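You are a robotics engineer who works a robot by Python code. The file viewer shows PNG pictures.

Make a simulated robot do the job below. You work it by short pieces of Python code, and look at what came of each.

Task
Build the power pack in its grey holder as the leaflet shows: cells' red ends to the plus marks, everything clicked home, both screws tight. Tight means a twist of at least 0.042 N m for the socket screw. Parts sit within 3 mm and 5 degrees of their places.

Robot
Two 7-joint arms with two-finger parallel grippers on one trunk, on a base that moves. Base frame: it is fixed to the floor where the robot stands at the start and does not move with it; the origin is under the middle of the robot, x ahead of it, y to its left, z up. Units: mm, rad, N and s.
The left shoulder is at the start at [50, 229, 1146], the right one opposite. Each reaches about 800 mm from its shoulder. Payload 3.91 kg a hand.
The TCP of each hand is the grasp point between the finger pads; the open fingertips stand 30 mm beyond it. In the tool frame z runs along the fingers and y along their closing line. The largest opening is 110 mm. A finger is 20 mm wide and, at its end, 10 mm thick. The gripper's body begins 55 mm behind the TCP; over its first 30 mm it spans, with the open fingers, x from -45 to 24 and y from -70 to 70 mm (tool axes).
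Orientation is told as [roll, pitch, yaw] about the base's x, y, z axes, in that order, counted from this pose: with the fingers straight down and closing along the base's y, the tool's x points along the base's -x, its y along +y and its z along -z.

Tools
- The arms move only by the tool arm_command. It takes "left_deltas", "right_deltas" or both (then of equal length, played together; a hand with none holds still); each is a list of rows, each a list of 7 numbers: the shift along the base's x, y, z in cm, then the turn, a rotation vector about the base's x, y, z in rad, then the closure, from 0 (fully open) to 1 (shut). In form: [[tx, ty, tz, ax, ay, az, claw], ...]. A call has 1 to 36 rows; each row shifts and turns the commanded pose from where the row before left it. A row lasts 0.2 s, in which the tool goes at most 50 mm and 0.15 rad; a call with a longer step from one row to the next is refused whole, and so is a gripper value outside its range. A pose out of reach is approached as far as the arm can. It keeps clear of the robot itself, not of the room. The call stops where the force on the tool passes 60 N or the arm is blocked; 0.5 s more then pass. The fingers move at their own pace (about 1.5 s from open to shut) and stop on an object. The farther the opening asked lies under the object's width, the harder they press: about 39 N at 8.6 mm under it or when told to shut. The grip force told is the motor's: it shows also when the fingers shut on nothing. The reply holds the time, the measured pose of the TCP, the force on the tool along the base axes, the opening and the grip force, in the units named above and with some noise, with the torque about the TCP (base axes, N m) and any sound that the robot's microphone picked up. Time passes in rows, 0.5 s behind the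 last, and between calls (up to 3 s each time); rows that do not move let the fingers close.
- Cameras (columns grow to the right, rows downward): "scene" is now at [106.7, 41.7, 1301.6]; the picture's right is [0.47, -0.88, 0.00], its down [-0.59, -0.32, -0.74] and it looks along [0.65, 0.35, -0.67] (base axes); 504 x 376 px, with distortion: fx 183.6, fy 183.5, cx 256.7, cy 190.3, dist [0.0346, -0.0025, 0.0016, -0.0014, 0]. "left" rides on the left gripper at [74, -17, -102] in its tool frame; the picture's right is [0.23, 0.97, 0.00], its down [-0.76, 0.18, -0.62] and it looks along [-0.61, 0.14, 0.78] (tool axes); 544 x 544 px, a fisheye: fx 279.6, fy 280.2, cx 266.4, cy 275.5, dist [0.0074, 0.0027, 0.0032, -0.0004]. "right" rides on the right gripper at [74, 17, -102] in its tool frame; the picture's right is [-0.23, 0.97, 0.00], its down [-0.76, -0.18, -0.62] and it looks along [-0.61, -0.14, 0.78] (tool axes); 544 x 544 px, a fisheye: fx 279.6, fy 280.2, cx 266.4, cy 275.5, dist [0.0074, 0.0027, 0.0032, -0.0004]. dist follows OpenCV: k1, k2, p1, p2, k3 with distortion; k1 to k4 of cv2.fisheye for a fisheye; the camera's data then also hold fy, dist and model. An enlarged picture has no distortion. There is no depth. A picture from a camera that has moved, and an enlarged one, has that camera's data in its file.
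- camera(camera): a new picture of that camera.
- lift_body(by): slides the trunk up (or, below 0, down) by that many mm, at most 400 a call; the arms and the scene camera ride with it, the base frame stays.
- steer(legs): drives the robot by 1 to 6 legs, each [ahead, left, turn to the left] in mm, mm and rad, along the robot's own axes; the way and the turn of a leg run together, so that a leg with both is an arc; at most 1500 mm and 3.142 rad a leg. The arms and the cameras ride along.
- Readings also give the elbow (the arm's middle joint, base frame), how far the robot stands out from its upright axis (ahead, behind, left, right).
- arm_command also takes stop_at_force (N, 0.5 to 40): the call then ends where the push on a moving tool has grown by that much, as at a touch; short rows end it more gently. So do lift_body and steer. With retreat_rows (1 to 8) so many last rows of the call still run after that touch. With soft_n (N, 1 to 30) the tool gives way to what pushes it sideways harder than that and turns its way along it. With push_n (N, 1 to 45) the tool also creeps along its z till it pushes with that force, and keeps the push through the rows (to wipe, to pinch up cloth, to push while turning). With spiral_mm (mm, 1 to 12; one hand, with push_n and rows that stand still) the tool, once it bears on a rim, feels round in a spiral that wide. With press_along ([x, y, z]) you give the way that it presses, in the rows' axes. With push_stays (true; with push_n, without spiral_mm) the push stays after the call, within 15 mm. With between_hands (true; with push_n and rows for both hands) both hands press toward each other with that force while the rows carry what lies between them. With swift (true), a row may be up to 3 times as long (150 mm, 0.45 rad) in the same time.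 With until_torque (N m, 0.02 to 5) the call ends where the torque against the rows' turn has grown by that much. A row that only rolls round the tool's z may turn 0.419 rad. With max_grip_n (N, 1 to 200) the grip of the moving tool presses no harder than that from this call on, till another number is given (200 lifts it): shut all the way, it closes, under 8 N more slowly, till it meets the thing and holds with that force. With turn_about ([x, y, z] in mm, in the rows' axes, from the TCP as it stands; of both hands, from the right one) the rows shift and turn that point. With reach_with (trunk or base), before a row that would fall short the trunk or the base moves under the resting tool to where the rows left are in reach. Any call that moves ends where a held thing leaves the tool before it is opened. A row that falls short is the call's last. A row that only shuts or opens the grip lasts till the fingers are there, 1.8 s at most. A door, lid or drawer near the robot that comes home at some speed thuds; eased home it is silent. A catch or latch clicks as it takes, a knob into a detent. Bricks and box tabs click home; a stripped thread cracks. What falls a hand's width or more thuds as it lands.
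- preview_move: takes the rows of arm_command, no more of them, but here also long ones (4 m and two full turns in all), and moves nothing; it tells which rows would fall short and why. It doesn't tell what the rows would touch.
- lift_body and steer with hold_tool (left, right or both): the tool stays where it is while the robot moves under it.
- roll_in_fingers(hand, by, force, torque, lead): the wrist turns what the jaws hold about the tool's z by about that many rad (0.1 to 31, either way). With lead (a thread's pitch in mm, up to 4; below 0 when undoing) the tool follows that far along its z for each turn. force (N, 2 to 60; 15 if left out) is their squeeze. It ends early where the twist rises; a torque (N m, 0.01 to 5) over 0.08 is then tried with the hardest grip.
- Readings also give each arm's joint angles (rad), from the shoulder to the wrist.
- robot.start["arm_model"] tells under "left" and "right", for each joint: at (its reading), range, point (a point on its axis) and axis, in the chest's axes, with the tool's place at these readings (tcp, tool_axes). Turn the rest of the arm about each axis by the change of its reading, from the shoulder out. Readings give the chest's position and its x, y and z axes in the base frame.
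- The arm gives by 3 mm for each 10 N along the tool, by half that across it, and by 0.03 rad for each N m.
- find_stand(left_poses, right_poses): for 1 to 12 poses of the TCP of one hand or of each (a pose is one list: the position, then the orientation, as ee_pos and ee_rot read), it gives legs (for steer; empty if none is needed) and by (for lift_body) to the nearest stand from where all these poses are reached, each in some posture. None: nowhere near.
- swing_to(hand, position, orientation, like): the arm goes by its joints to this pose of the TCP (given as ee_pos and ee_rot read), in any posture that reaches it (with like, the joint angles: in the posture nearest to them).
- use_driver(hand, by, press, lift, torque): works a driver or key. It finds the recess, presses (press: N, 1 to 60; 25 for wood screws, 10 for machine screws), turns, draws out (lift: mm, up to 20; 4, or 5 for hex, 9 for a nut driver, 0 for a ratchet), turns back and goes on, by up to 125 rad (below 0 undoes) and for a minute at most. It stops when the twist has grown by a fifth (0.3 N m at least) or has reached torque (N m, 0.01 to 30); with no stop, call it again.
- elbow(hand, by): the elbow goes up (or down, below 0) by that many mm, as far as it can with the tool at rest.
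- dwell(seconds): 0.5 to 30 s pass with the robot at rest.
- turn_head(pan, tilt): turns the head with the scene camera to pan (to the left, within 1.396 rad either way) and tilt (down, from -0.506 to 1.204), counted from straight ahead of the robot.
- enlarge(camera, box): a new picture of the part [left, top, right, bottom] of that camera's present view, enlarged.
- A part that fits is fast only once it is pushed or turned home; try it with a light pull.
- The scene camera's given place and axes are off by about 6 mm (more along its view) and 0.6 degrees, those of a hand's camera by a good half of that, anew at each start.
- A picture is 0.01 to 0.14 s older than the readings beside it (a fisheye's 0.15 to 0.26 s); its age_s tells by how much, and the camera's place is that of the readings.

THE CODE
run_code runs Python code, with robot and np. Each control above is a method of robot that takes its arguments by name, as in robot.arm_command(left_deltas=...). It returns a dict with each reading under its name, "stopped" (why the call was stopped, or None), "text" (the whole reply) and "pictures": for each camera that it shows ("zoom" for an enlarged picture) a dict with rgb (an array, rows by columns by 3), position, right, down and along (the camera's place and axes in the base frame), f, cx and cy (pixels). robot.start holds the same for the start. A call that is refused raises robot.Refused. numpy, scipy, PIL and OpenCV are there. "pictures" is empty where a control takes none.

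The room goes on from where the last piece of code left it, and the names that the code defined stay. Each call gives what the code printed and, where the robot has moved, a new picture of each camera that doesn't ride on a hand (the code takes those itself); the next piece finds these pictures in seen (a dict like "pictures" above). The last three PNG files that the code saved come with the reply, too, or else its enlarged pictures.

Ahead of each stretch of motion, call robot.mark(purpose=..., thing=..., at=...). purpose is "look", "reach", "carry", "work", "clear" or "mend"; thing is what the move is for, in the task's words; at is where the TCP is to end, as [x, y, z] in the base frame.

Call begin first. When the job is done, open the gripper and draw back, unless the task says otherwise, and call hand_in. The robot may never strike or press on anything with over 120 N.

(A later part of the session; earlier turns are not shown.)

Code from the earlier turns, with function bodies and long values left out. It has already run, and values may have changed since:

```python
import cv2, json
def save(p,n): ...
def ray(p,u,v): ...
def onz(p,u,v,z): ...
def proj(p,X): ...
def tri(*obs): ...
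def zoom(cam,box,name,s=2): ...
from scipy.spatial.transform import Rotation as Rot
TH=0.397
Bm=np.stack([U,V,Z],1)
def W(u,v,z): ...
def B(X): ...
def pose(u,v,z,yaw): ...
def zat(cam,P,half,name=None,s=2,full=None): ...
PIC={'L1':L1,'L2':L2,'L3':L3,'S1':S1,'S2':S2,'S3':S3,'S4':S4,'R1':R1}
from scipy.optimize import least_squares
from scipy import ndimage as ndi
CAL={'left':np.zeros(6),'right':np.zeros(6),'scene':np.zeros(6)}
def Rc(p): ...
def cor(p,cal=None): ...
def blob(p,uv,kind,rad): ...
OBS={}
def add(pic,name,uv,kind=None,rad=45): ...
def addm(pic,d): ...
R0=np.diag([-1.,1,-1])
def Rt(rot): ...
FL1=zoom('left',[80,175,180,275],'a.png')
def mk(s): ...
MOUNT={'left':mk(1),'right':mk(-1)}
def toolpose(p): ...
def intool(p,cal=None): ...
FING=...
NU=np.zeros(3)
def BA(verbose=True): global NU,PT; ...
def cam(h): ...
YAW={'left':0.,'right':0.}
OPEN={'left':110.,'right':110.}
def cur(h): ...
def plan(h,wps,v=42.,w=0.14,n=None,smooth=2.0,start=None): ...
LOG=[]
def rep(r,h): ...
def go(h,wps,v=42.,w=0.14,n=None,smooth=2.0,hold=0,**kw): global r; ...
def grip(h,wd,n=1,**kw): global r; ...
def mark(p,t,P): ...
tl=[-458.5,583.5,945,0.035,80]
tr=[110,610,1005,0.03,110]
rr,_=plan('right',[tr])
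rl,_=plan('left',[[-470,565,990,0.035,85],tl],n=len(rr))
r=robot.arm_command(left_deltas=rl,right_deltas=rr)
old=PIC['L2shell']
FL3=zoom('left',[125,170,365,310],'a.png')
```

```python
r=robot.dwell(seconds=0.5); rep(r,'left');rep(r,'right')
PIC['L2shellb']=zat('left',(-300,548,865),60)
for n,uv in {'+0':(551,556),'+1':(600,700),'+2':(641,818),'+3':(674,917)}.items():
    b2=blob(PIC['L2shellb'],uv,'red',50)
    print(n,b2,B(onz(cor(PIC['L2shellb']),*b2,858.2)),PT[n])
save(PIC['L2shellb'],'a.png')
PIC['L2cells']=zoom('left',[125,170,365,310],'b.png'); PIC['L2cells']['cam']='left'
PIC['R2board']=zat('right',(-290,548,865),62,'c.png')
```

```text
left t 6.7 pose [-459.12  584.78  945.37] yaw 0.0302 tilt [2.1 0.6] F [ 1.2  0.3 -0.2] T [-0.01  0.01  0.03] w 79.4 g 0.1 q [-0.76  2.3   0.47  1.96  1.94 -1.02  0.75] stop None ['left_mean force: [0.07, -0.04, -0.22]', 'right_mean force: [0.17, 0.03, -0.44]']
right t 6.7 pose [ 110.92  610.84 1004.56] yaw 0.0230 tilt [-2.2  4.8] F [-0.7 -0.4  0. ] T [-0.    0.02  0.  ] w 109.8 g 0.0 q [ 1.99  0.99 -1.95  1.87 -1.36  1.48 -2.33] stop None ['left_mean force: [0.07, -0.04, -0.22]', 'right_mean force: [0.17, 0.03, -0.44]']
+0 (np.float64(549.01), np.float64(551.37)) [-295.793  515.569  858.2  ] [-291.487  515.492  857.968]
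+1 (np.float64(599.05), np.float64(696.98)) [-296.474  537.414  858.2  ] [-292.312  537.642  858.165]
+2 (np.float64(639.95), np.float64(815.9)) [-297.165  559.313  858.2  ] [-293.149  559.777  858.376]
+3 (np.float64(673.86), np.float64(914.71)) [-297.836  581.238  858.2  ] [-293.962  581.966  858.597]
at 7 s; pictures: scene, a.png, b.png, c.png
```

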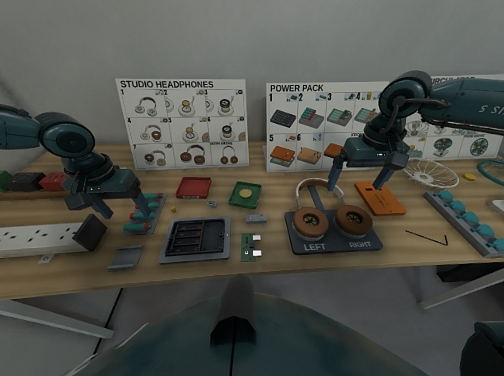

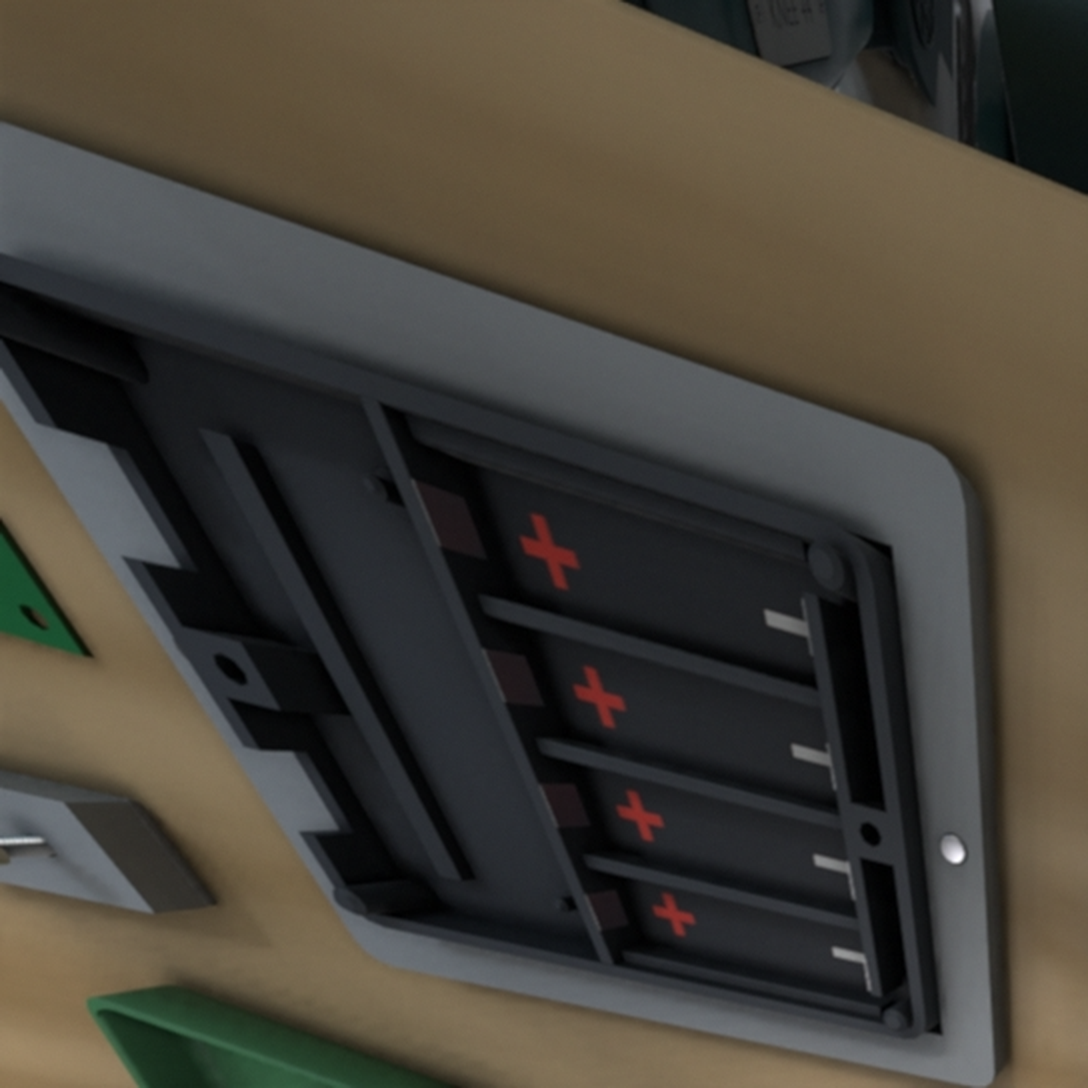

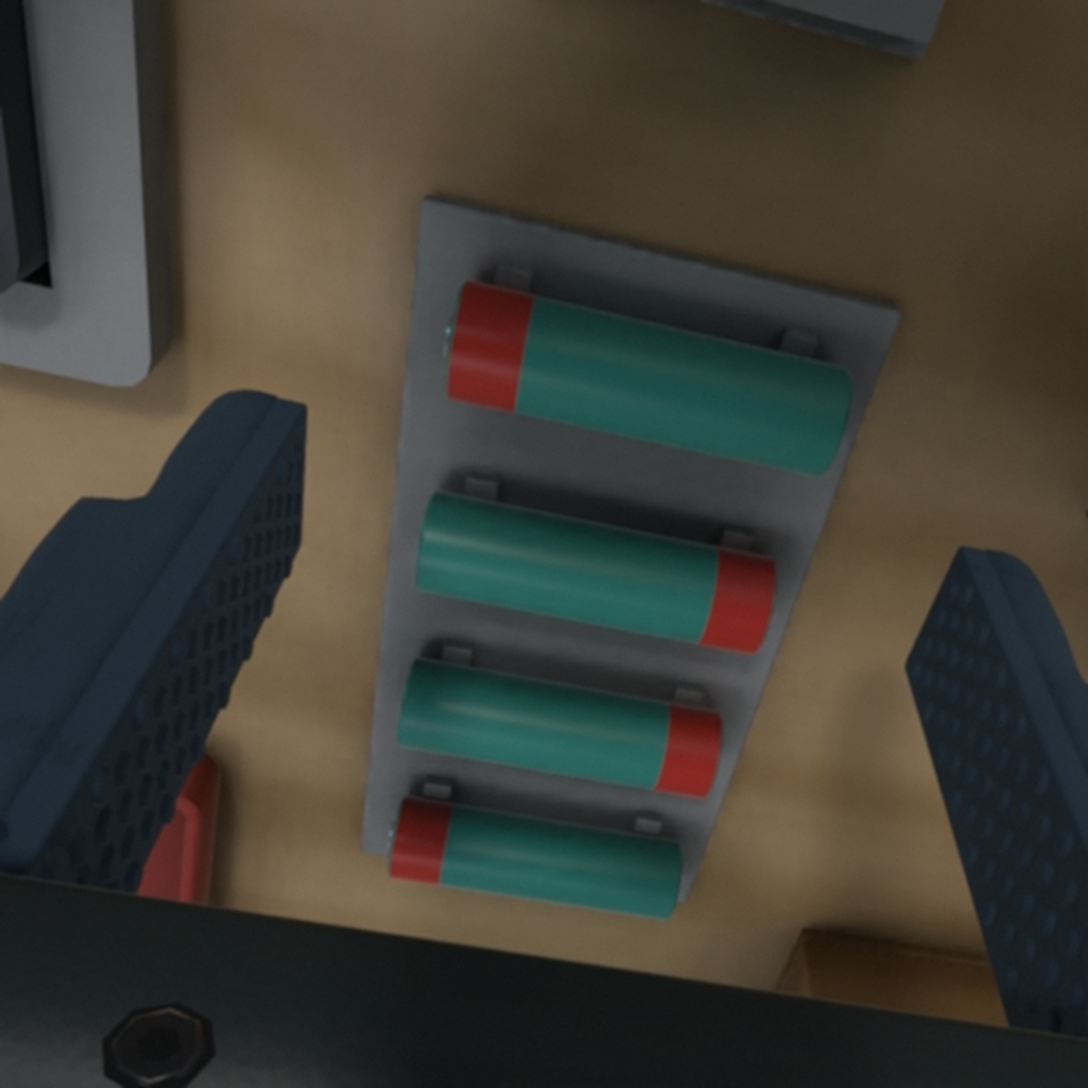

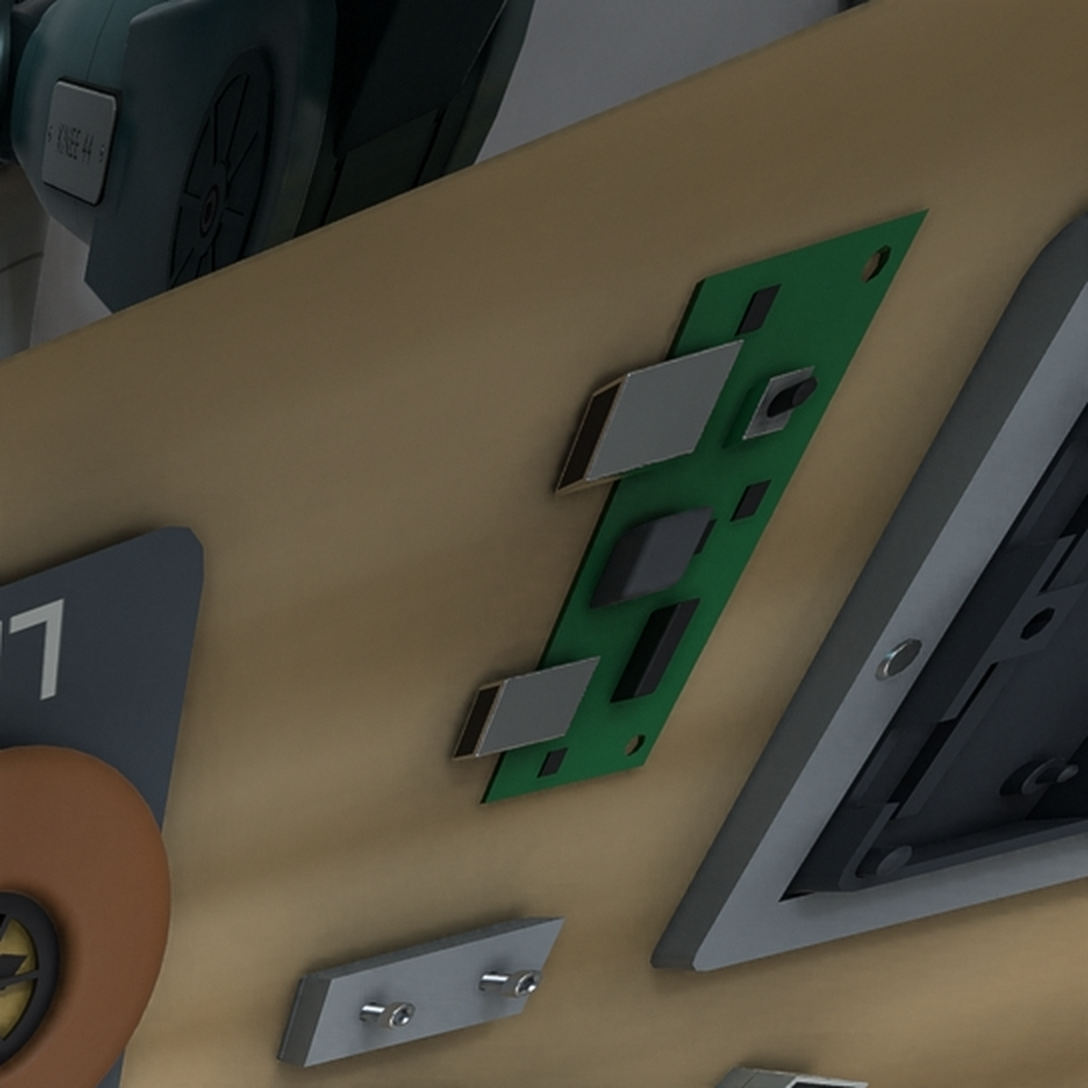

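```python
addm('L2shellb',{'+0':(549,551),'+1':(599,697),'+2':(640,816),'+3':(674,915),'holeR':(231,669),'holeL':(871,834),'hsL':(953,849),'bhF':(34,616),'bFL':(92,656),'postNL':(822,563),'postFL':(895,1018),'cp0':(429,515),'cp1':(495,675),'cp2':(550,803),'cp3':(594,908)})
addm('R2board',{'bhN':(876,264),'bhF':(634,745),'bNL':(927,210),'bNR':(707,278),'bFL':(644,765),'bFR':(486,803),'holeR':(1037,623),'hsR':(903,657),'scrL':(529,984),'scrR':(403,1016),'uN1':(625,376),'uN2':(743,341),'uN3':(694,452),'uN4':(584,484),'uF1':(500,680),'uF2':(600,657),'uF3':(567,733),'uF4':(474,756),'sw':(806,390),'postFR':(895,859)})
addm('L2cells',{'rkNR':(428,203),'rkNL':(899,314)});addm('L1cells',{'rkNL':(896,253),'rkFL':(832,1013)});addm('L3',{'rkNR':(205,357),'rkNL':(672,286)});addm('S2cells',{'rkNR':(530,654),'rkNL':(125,676),'rkFR':(716,127)});addm('S2',{'rkNR':(598,436),'rkNL':(343,422)});addm('FR2',{'rkFR':(876,551)})
FING+= [(PIC['L2cells'],-1,79.4,(307,403),(302,548)),(PIC['L2cells'],1,79.4,(960,545),(904,666))]
def vkey(p): return (p['cam'],)+tuple(np.round(p['position'],1))
VS={vkey(PIC[k]):(3.,4.) for k in('L1shell','R1shell','S1shell')}; VS[vkey(PIC['S2shell'])]=(1.,6.)
VOFF={}
def vcor(p,cal=None,off=None):
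    off=VOFF.get(vkey(p)) if off is None else off
    q=cor(p,cal)
    if off is not None:
        q['position']=q['position']+off[:3]; M=Rot.from_rotvec(off[3:]*1e-3).as_matrix()
        for k in('right','down','along'): q[k]=M@q[k]
    return q
def BA(verbose=True,dflt=(0.15,0.4)):
    global PT,NU
    cnt={}
    for k,o in OBS.items():
        for n in o: cnt.setdefault(n,[]).append(k)
    names=[n for n,v in cnt.items() if len({tuple(np.round(PIC[k]['position']/5)) for k in v})>=2]
    X0=[tri(*[(vcor(PIC[k]),*OBS[k][n]) for k in cnt[n]])[0] for n in names]
    cams=['left','right','scene']; ix={n:i for i,n in enumerate(names)}
    views=list(dict.fromkeys(vkey(PIC[k]) for k in OBS)); nv=len(views); vi={k:views.index(vkey(PIC[k])) for k in OBS}
    pre={k:(Rc(PIC[k]),[n for n in o if n in ix]) for k,o in OBS.items()}
    pre={k:(R,ns,[ix[n] for n in ns],np.array([OBS[k][n] for n in ns])) for k,(R,ns) in pre.items() if ns}
    vs=np.array([np.repeat(VS.get(v,dflt),3) for v in views])
    def res(x,det=False):
        cal={c:x[6*i:6*i+6]*[1,1,1,1e-3,1e-3,1e-3] for i,c in enumerate(cams)}; nu=x[18:21]; vo=x[21:21+6*nv].reshape(-1,6); X=x[21+6*nv:].reshape(-1,3); out=[];D={}
        RC={c:cv2.Rodrigues(cal[c][3:])[0] for c in cams}; RV=Rot.from_rotvec(vo[:,3:]*1e-3).as_matrix()
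        for k,(R,ns,ii,uv) in pre.items():
            p=PIC[k]; C=(X[ii]-(p['position']+R@cal[p['cam']][:3]+vo[vi[k],:3]))@(RV[vi[k]]@R@RC[p['cam']])
            e=C[:,:2]/C[:,2:]*p['f']+[p['cx'],p['cy']]-uv; out.append(e.ravel()/p.get('sig',1.0))
            if det: D[k]=dict(zip(ns,e))
        for i,c in enumerate(cams):
            s=(3.,5.) if c!='scene' else (6.,10.); out.append(x[6*i:6*i+3]/s[0]/[1,1,2]); out.append(x[6*i+3:6*i+6]/s[1])
        out.append(nu/[.5,.7,.5]); out.append((vo/vs).ravel()); fe=[]
        for p,s,w,a,b in FING:
            Rm,tm=MOUNT[p['cam']]; y=s*(w/2+.5+nu[1]); C=(np.array([[10+nu[0],y,30+nu[2]],[-10-nu[0],y,30+nu[2]]])-tm-Rm@cal[p['cam']][:3])@(Rm@RC[p['cam']])
            e=C[:,:2]/C[:,2:]*p['f']+[p['cx'],p['cy']]-np.array([a,b]); out.append(e.ravel()/1.5); fe.append(e.ravel())
        for g in (['+0','+1','+2','+3','-0','-1','-2','-3'],['holeL','holeR'],['bNL','bNR','bFL','bFR']):
            z=X[[ix[n] for n in g],2]; out.append((z-z.mean())/0.15)
        return (D,np.array(fe)) if det else np.concatenate(out)
    x0=np.concatenate([CAL[c]*[1,1,1,1e3,1e3,1e3] for c in cams]+[NU,np.ravel([VOFF.get(v,np.zeros(6)) for v in views]),np.ravel(X0)])
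    s=least_squares(res,x0,loss='soft_l1',f_scale=1.5,max_nfev=40)
    for i,c in enumerate(cams): CAL[c]=s.x[6*i:6*i+6]*[1,1,1,1e-3,1e-3,1e-3]
    NU=s.x[18:21]
    for i,v in enumerate(views): VOFF[v]=s.x[21+6*i:27+6*i]
    PT={n:B(s.x[21+6*nv:].reshape(-1,3)[i]) for n,i in ix.items()}
    sd=np.sqrt(np.diag(np.linalg.pinv(s.jac.T@s.jac)))
    print('cost',round(s.cost,1),'nu',NU,sd[18:21])
    for i,c in enumerate(cams): print(c,s.x[6*i:6*i+6].round(2),'+-',sd[6*i:6*i+6].round(2))
    for i,v in enumerate(views): print(' view',[k for k in vi if vi[k]==i][0],B(VOFF[v][:3]).round(2),B(VOFF[v][3:]).round(1))
    D,fe=res(s.x,True); print(fe.round(1).tolist())
    print({k:round(float(np.sqrt(np.mean(np.square(list(d.values()))))),2) for k,d in D.items()})
    print([(k,n,e.round(1).tolist()) for k,d in D.items() for n,e in d.items() if np.hypot(*e)>3.5*PIC[k].get('sig',1.0)])
    if verbose: print('; '.join('%s %.2f %.2f %.2f'%(n,*PT[n]) for n in sorted(PT)))
BA()
```

```text
cost 109.5 nu [-0.184  0.58  -0.021] [0.076 0.332 0.493]
left [ 3.28 -1.41  7.57  1.82 -1.22 -3.94] +- [0.19 0.37 0.96 1.25 1.07 0.75]
right [ 0.52 -0.03 -2.58  3.04 -5.42  0.84] +- [0.25 0.46 0.99 2.02 1.36 0.87]
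scene [  2.72  -4.09  -4.41   3.83   4.04 -15.46] +- [1.   1.44 1.28 2.32 1.68 1.34]
 view L1 [-0.1   0.1  -0.06] [0.1 0.2 0.1]
 view R1shell [-1.78  0.89  0.08] [1.  3.1 0.3]
 view L1shell [-1.33  1.6   0.  ] [-4.2  2.5  1.3]
 view S1 [ 0.   -0.    0.01] [ 0. -0.  0.]
 view S2shell [-0.01  0.06 -0.45] [ 0.9  1.  -0.4]
 view L2shellb [0.   0.03 0.2 ] [ 0.1 -0.2  0.1]
 view R2board [ 0.11 -0.14 -0.1 ] [-0.2 -0.4  0.3]
[[-0.0, 0.1, -0.0, -2.5], [0.4, -0.3, -1.2, 1.3], [-0.5, -2.0, 0.1, -1.0], [0.2, 2.9, 1.1, 2.1], [1.2, 0.7, -0.4, -1.5], [-0.1, -0.1, -0.3, 0.2]]
{'L1': 0.78, 'R1shell': 0.73, 'L1shell': 0.65, 'S1': 0.74, 'L2': 0.6, 'R1board': 0.61, 'S3': 0.93, 'FR2': 0.27, 'S2shell': 0.84, 'L3': 1.02, 'S2': 0.68, 'L2shellb': 1.28, 'R2board': 0.82, 'L2cells': 0.43, 'L1cells': 0.4, 'S2cells': 0.54}
[('R1shell', 'postNR', [0.9, 3.6]), ('L2shellb', 'bFL', [-5.1, 0.9])]
+0 -292.55 514.67 856.41; +1 -293.40 536.96 856.40; +2 -294.26 559.25 856.39; +3 -295.09 581.55 856.38; -0 -337.76 512.95 856.38; -1 -338.57 535.17 856.38; -2 -339.41 557.38 856.38; -3 -340.25 579.62 856.38; bFL -177.42 560.52 850.53; bFR -139.26 559.99 850.70; bNL -178.58 480.29 850.60; bNR -140.65 479.74 850.78; bhF -172.37 555.36 850.51; bhN -173.40 485.19 850.64; cap -384.57 645.02 866.21; cm0 -348.56 512.79 868.33; cm1 -349.08 534.62 868.75; cm2 -349.57 556.55 869.65; cm3 -351.25 579.82 867.74; cp0 -282.48 515.19 868.27; cp1 -283.20 537.31 868.38; cp2 -284.02 559.45 868.45; cp3 -284.81 581.48 868.52; disp -270.99 663.62 864.64; e0 -428.84 585.95 861.85; e1 -429.71 623.74 861.60; e2 -430.56 661.56 862.43; e3 -432.16 700.24 862.78; holeL -356.25 545.74 868.99; holeR -230.97 550.38 868.99; hsL -371.84 545.07 860.72; hsR -215.43 550.86 860.98; pinF -272.22 582.94 864.91; pinN -270.18 513.80 863.89; postFL -358.62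 588.23 872.45; postFR -231.42 592.77 872.68; postNL -355.42 503.06 873.21; postNR -228.25 507.95 872.91; rkFR -425.22 717.08 853.40; rkNL -499.59 566.21 851.96; rkNR -420.77 569.69 850.63; scrL -151.44 603.54 873.63; scrR -119.39 604.64 873.84; sw -163.23 501.09 859.19; uF1 -125.90 535.24 856.71; uF2 -146.40 535.29 857.43; uF3 -146.26 548.73 857.82; uF4 -125.60 548.60 857.33; uN1 -126.54 490.92 857.19; uN2 -146.86 491.08 857.75; uN3 -146.74 504.73 857.75; uN4 -126.25 504.56 857.29
at 7 s; pictures: none, as the robot has not moved
```

```python
def rays(p,uv):
    uv=np.atleast_2d(np.array(uv,float)); d=np.c_[(uv[:,0]-p['cx'])/p['f'],(uv[:,1]-p['cy'])/p['f'],np.ones(len(uv))]@np.stack([p['right'],p['down'],p['along']])
    d=B(d); return B(p['position']),d/np.linalg.norm(d,axis=1)[:,None]
def pj(p,P): return proj(p,np.atleast_2d(np.array(P,float))@Bm.T)
def oz(p,uv,z):
    o,d=rays(p,uv); return o+d*((z-o[2])/d[:,2:])
def edge(g,uv,nr,rad,sign=1):
    """strongest drop (sign 1) of g along the normals"""
    t=np.arange(-rad,rad+.01,.25); out=[];st=[]
    for a,n in zip(uv,nr):
        s=ndi.map_coordinates(g,[a[1]+t*n[1],a[0]+t*n[0]],order=1,mode='nearest')
        d=-ndi.gaussian_filter1d(s,5,order=1); d=np.abs(d) if sign==0 else d*sign; i=np.argmax(d); out.append(a+t[i]*n); st.append(d[i])
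    return np.array(out),np.array(st)
def axis(x): return np.array([np.cos(x[3])*np.cos(x[4]),np.sin(x[3])*np.cos(x[4]),np.sin(x[4])])
def cell_edges(p,x,rr=9.2,rad=25,span=(-19,19)):
    im=p['rgb'].astype(float); g=np.abs(im[...,1]-im[...,0])
    o=B(p['position']); a=axis(x); c=np.array(x[:3]); w=c-o; w-=a*(w@a); D=np.linalg.norm(w); w/=D; n=np.cross(a,w); E=[]
    for s in(1,-1):
        m=s*n*np.sqrt(1-(rr/D)**2)-w*rr/D; P=c+np.linspace(*span,25)[:,None]*a+rr*m
        uv=pj(p,P); nr=pj(p,P+m)-uv; nr/=np.linalg.norm(nr,axis=1)[:,None]; E.append(edge(g,uv,nr,rad)[0])
    return np.vstack(E)
def fit_cell(ps,x,rr=None,z=None,pitch=False):
    x=np.array(x,float); r0=rr or 9.2
    for rad in(30,8):
        E=[rays(p,cell_edges(p,x,r0,rad if len(ps)==1 else 25)) for p in ps]
        def res(y):
            xx=np.r_[x[0],y[:4]]; a=axis(xx); out=[]
            for o,d in E:
                n=np.cross(d,a); out.append(np.abs(n@(xx[:3]-o))/np.linalg.norm(n,axis=1)-y[4])
            return np.r_[np.concatenate(out),0 if pitch else y[3]*3e3,(y[4]-rr)*300 if rr else 0,(y[1]-z)*100 if z else 0]
        s=least_squares(res,np.r_[x[1:5],r0],loss='soft_l1',f_scale=.1); x[1:5]=s.x[:4]; r0=s.x[4]
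    return x,round(r0,3),round(float(np.median(np.abs(s.fun))),3)
CELL=[]
for i in range(4):
    x=[-461-1.2*i,584.5+38*i,862.2,0.03,0]
    print(i,fit_cell([vcor(PIC['L2cells'])],x,z=862.2),fit_cell([vcor(PIC['L2cells']),vcor(PIC['L1cells']),vcor(PIC['S2cells'])],x))
    CELL.append(fit_cell([vcor(PIC['L2cells'])],x,z=862.2)[0])
p=vcor(PIC['L2cells'])
print(oz(p,[(467,283),(450,398),(846,372),(816,473),(437,493),(422,590),(772,562),(752,652),(414,660),(402,745),(719,715),(702,797),(404,799),(393,877),(681,841),(667,917)],862.2))
```

```text
0 (array([-461.   ,  584.609,  862.2  ,    0.037,    0.   ]), np.float64(9.11), 0.052) (array([-461.   ,  584.392,  862.794,    0.038,    0.   ]), np.float64(9.038), 0.122)
1 (array([-462.2  ,  622.767,  862.2  ,    0.042,   -0.   ]), np.float64(8.941), 0.061) (array([-462.2  ,  622.782,  862.231,    0.038,   -0.   ]), np.float64(8.953), 0.132)
2 (array([-463.4  ,  660.738,  862.2  ,    0.04 ,   -0.   ]), np.float64(8.979), 0.088) (array([-463.4  ,  660.376,  862.607,    0.034,   -0.   ]), np.float64(8.982), 0.106)
3 (array([-464.6  ,  699.565,  862.2  ,    0.041,   -0.   ]), np.float64(8.864), 0.044) (array([-464.6  ,  699.083,  862.698,    0.038,    0.   ]), np.float64(8.852), 0.079)
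[[-429.616  576.459  862.2  ]
 [-429.856  595.816  862.2  ]
 [-491.806  574.508  862.2  ]
 [-493.317  592.821  862.2  ]
 [-430.258  613.827  862.2  ]
 [-430.407  634.615  862.2  ]
 [-491.698  611.772  862.2  ]
 [-494.469  632.032  862.2  ]
 [-431.062  651.191  862.2  ]
 [-431.488  673.719  862.2  ]
 [-492.886  648.773  862.2  ]
 [-496.017  671.489  862.2  ]
 [-433.804  688.993  862.2  ]
 [-434.412  714.245  862.2  ]
 [-495.298  685.578  862.2  ]
 [-499.046  710.957  862.2  ]]
at 7 s; pictures: none, as the robot has not moved
```

```python
t=[-461.0,584.5,896.6,0.038,79.4]
mark('reach','cell',t)
c=go('left',[t],v=25,hold=2)
PIC['L3cells']=zoom('left',[130,180,360,330],'a.png'); PIC['L3cells']['cam']='left'
PIC['S3cells']=zat('scene',(-461,584,868),40,'b.png')
print(fit_cell([vcor(PIC['L2cells']),vcor(PIC['L3cells'])],CELL[0]),fit_cell([vcor(PIC['L3cells'])],CELL[0],rr=9.0))
```

```text
left t 8.1 pose [-459.63  583.99  897.28] yaw 0.0398 tilt [2.3 0.5] F [ 0.4 -0.2  0.9] T [-0.   -0.01 -0.04] w 79.4 g 0.1 q [-0.88  2.33  0.44  1.94  1.86 -0.9   0.8 ] stop None ['left_mean force: [-0.05, 0.1, -0.13]', 'right_mean force: [-0.12, 0.0, -0.1]', "left joints allow a turn about the tool's z of: [3.84, -2.269]"]
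(array([-461.   ,  585.133,  860.936,    0.039,    0.   ]), np.float64(9.153), 0.059) (array([-461.   ,  584.213,  862.621,    0.044,    0.   ]), np.float64(9.0), 0.068)
at 8 s; pictures: scene, a.png, b.png
```

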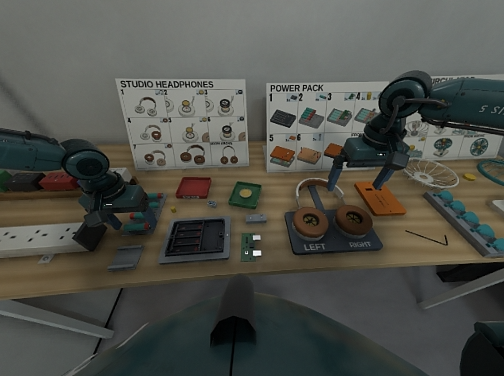

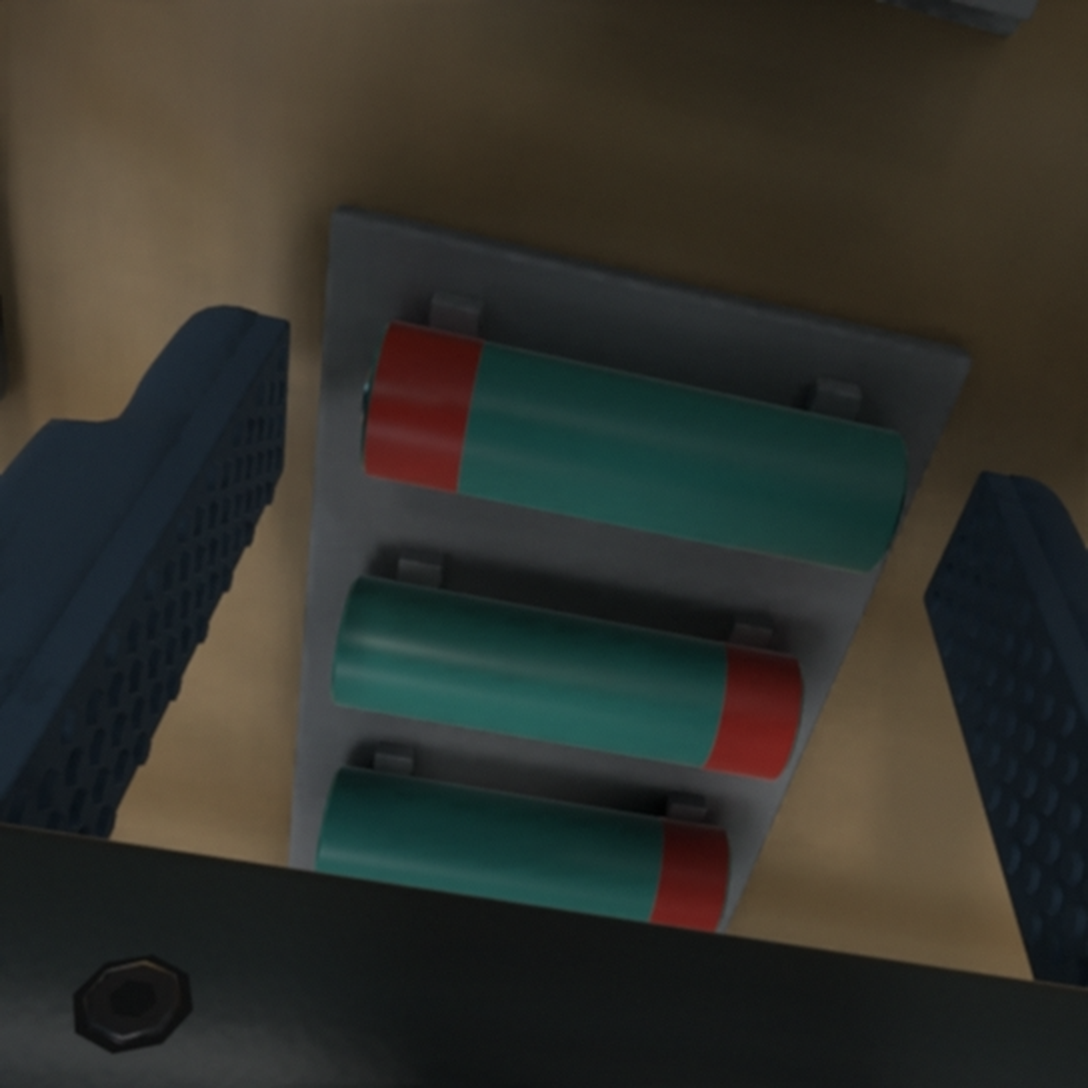

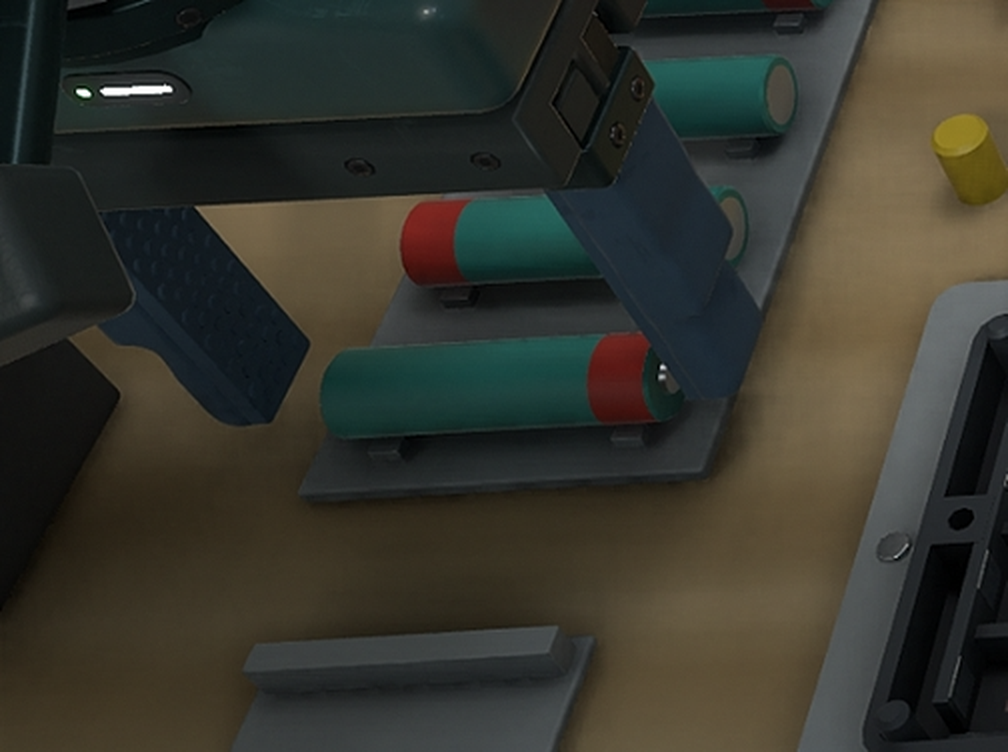

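```python
def tool2b(p,P):
    t,R=toolpose(p); return B(t+np.atleast_2d(np.array(P,float))@R.T)
def b2tool(p,P):
    t,R=toolpose(p); return (np.atleast_2d(np.array(P,float))@Bm.T-t)@R
tips=tool2b(PIC['L3cells'],[[9.8,39.7+1.08,30],[-9.8,39.7+1.08,30]])
print(tips,pj(vcor(PIC['S3cells']),tips),'seen (274,423),(311,342)')
print(pj(vcor(PIC['S3cells']),[PT['holeL'],PT['hsL'],PT['cap'],PT['rkNL'],PT['rkNR']]),blob(PIC['S3cells'],(961,518),'dark',22),'(893,546),(960,135),(298,494),(708,471)')
for a,b in(((983,470),(274,423)),((923,600),(311,342))):
    X,e=tri((vcor(PIC['L3cells']),*a),(vcor(PIC['S3cells']),*b)); print(B(X),e)
print(fit_cell([vcor(PIC['L2cells']),vcor(PIC['L3cells']),vcor(PIC['S3cells']),vcor(PIC['L1cells'])],CELL[0]))
print([(l[2]-l[1][:3]).round(1).tolist() for l in LOG if l[0]=='left'])
```

```text
[[-500.001  572.645  867.269]
 [-500.782  592.23   867.313]] [[274.407 421.701]
 [315.15  340.237]] seen (274,423),(311,342)
[[960.144 516.252]
 [891.917 543.392]
 [959.257 132.741]
 [299.655 490.2  ]
 [702.521 468.548]] (np.float64(960.72), np.float64(518.75)) (893,546),(960,135),(298,494),(708,471)
[-500.574  572.956  866.449] [0.07, 0.07]
[-500.338  591.189  868.748] [0.33, 0.33]
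(array([-461.   ,  585.226,  860.832,    0.04 ,    0.   ]), np.float64(9.118), 0.234)
[[0.6, -0.6, 1.0], [0.6, -0.6, 0.8], [-0.4, 0.8, -0.3]]
at 8 s; pictures: none, as the robot has not moved
```

```python
t=[-461.0,584.8,895.2,0.04,76]
mark('reach','cell',t)
rows,_=plan('left',[t],smooth=1.0,n=2)
r=robot.arm_command(left_deltas=rows+[[0]*6+[1-54/110]]*2,max_grip_n=25); OPEN['left']=54; c=rep(r,'left')
p=zoom('left',[130,180,360,330],'a.png'); p['cam']='left'
s=zat('scene',(-461,584,868),40,'b.png')
print(fit_cell([vcor(p)],CELL[0],rr=9.1))
```

```text
left t 9.6 pose [-461.15  584.64  895.93] yaw 0.0407 tilt [-7.1  2.3] F [-0.   0.4  0.1] T [-0.03 -0.01  0.01] w 64.0 g 22.2 q [-0.89  2.33  0.44  1.93  1.87 -0.9   0.78] stop None ['left_mean force: [0.28, 0.47, 0.07]', 'right_mean force: [-0.06, 0.02, -0.06]', "left joints allow a turn about the tool's z of: [3.84, -2.269]"]
(array([-461.   ,  584.288,  862.251,    0.043,    0.   ]), np.float64(9.1), 0.084)
at 10 s; pictures: scene, a.png, b.png
```

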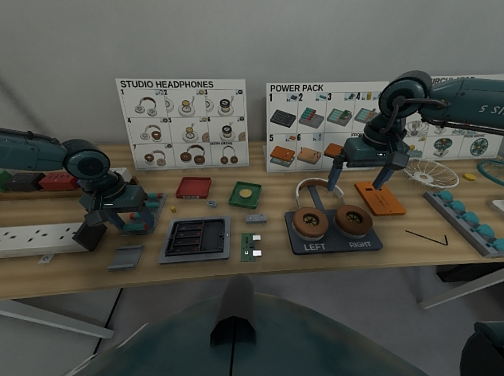

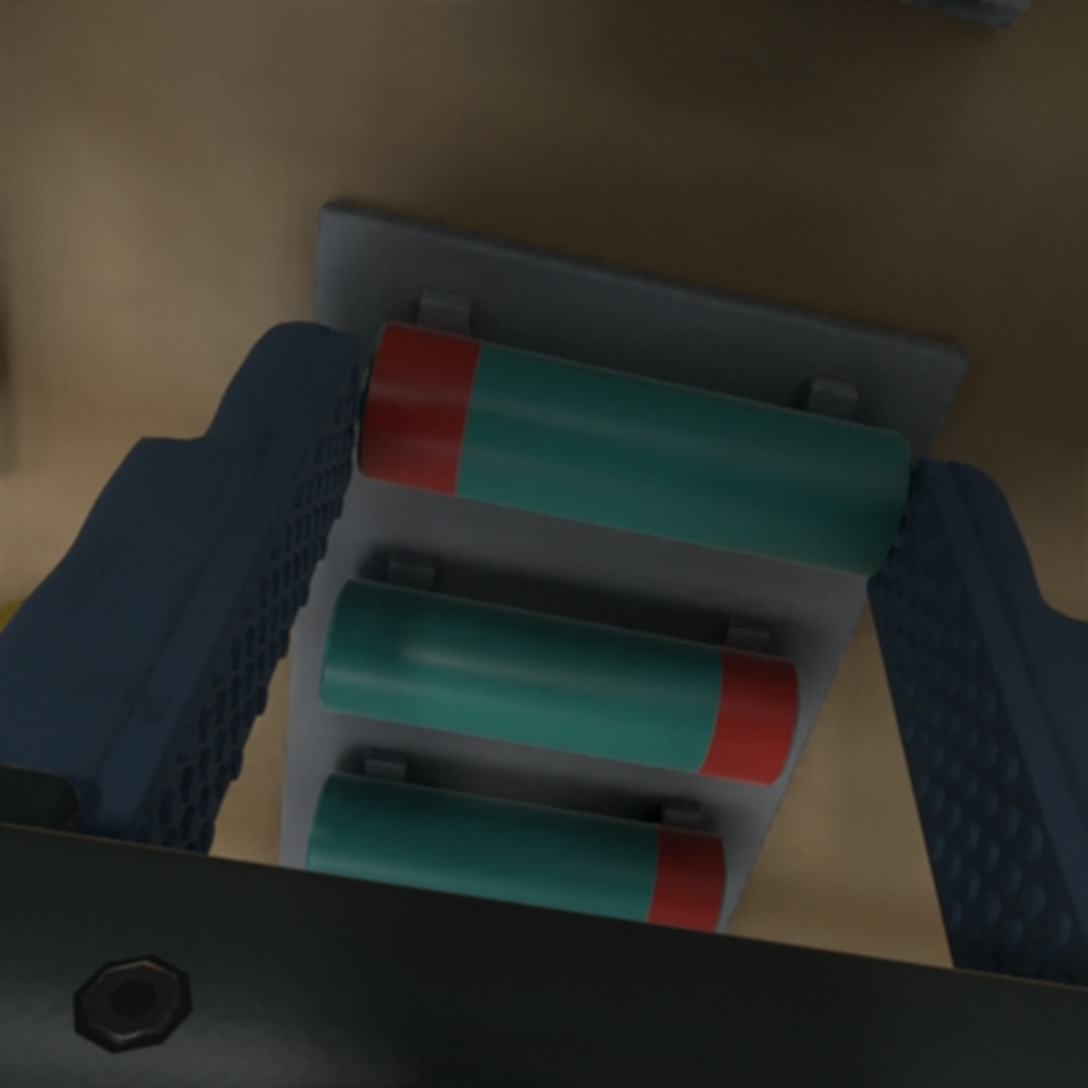

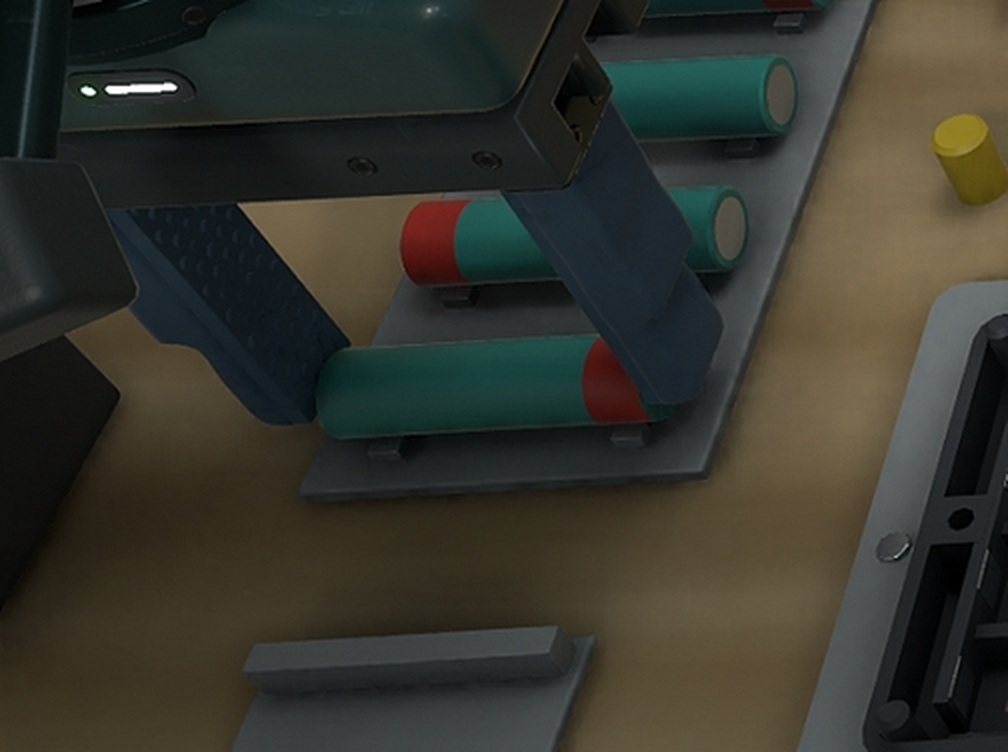

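```python
t=[-316.1,536.0,917,0.0385,54]
mark('carry','cell',[-316.1,536,899])
c=go('left',[[-461,584.6,930,0.04,54],[-335,542,935,0.0385,54],t],v=32,hold=2)
PIC['L4']=zoom('left',[130,150,360,380],'a.png'); PIC['L4']['cam']='left'
PIC['L4b']=zat('left',(-250,545,865),45,'b.png')
PIC['L4c']=zat('left',(-155,535,855),55,'c.png')
print(fit_cell([vcor(PIC['L4'])],[c[0],c[1],c[2]-34,c[3],0],rr=9.1))
```

```text
left t 12.0 pose [-316.61  535.96  916.04] yaw 0.0412 tilt [ 1.4 -8.2] F [-0.6 -1.  -0.4] T [-0.01 -0.03  0.05] w 64.0 g 21.9 q [-1.01  2.55  0.78  2.14  1.76 -0.96  1.34] stop None ['left_mean force: [0.11, -0.02, -0.39]', 'right_mean force: [0.05, -0.49, 0.09]', "left joints allow a turn about the tool's z of: [4.363, -1.571]"]
(array([-316.614,  534.903,  883.909,    0.047,    0.   ]), np.float64(9.1), 0.028)
at 12 s; pictures: scene, a.png, b.png, c.png
```

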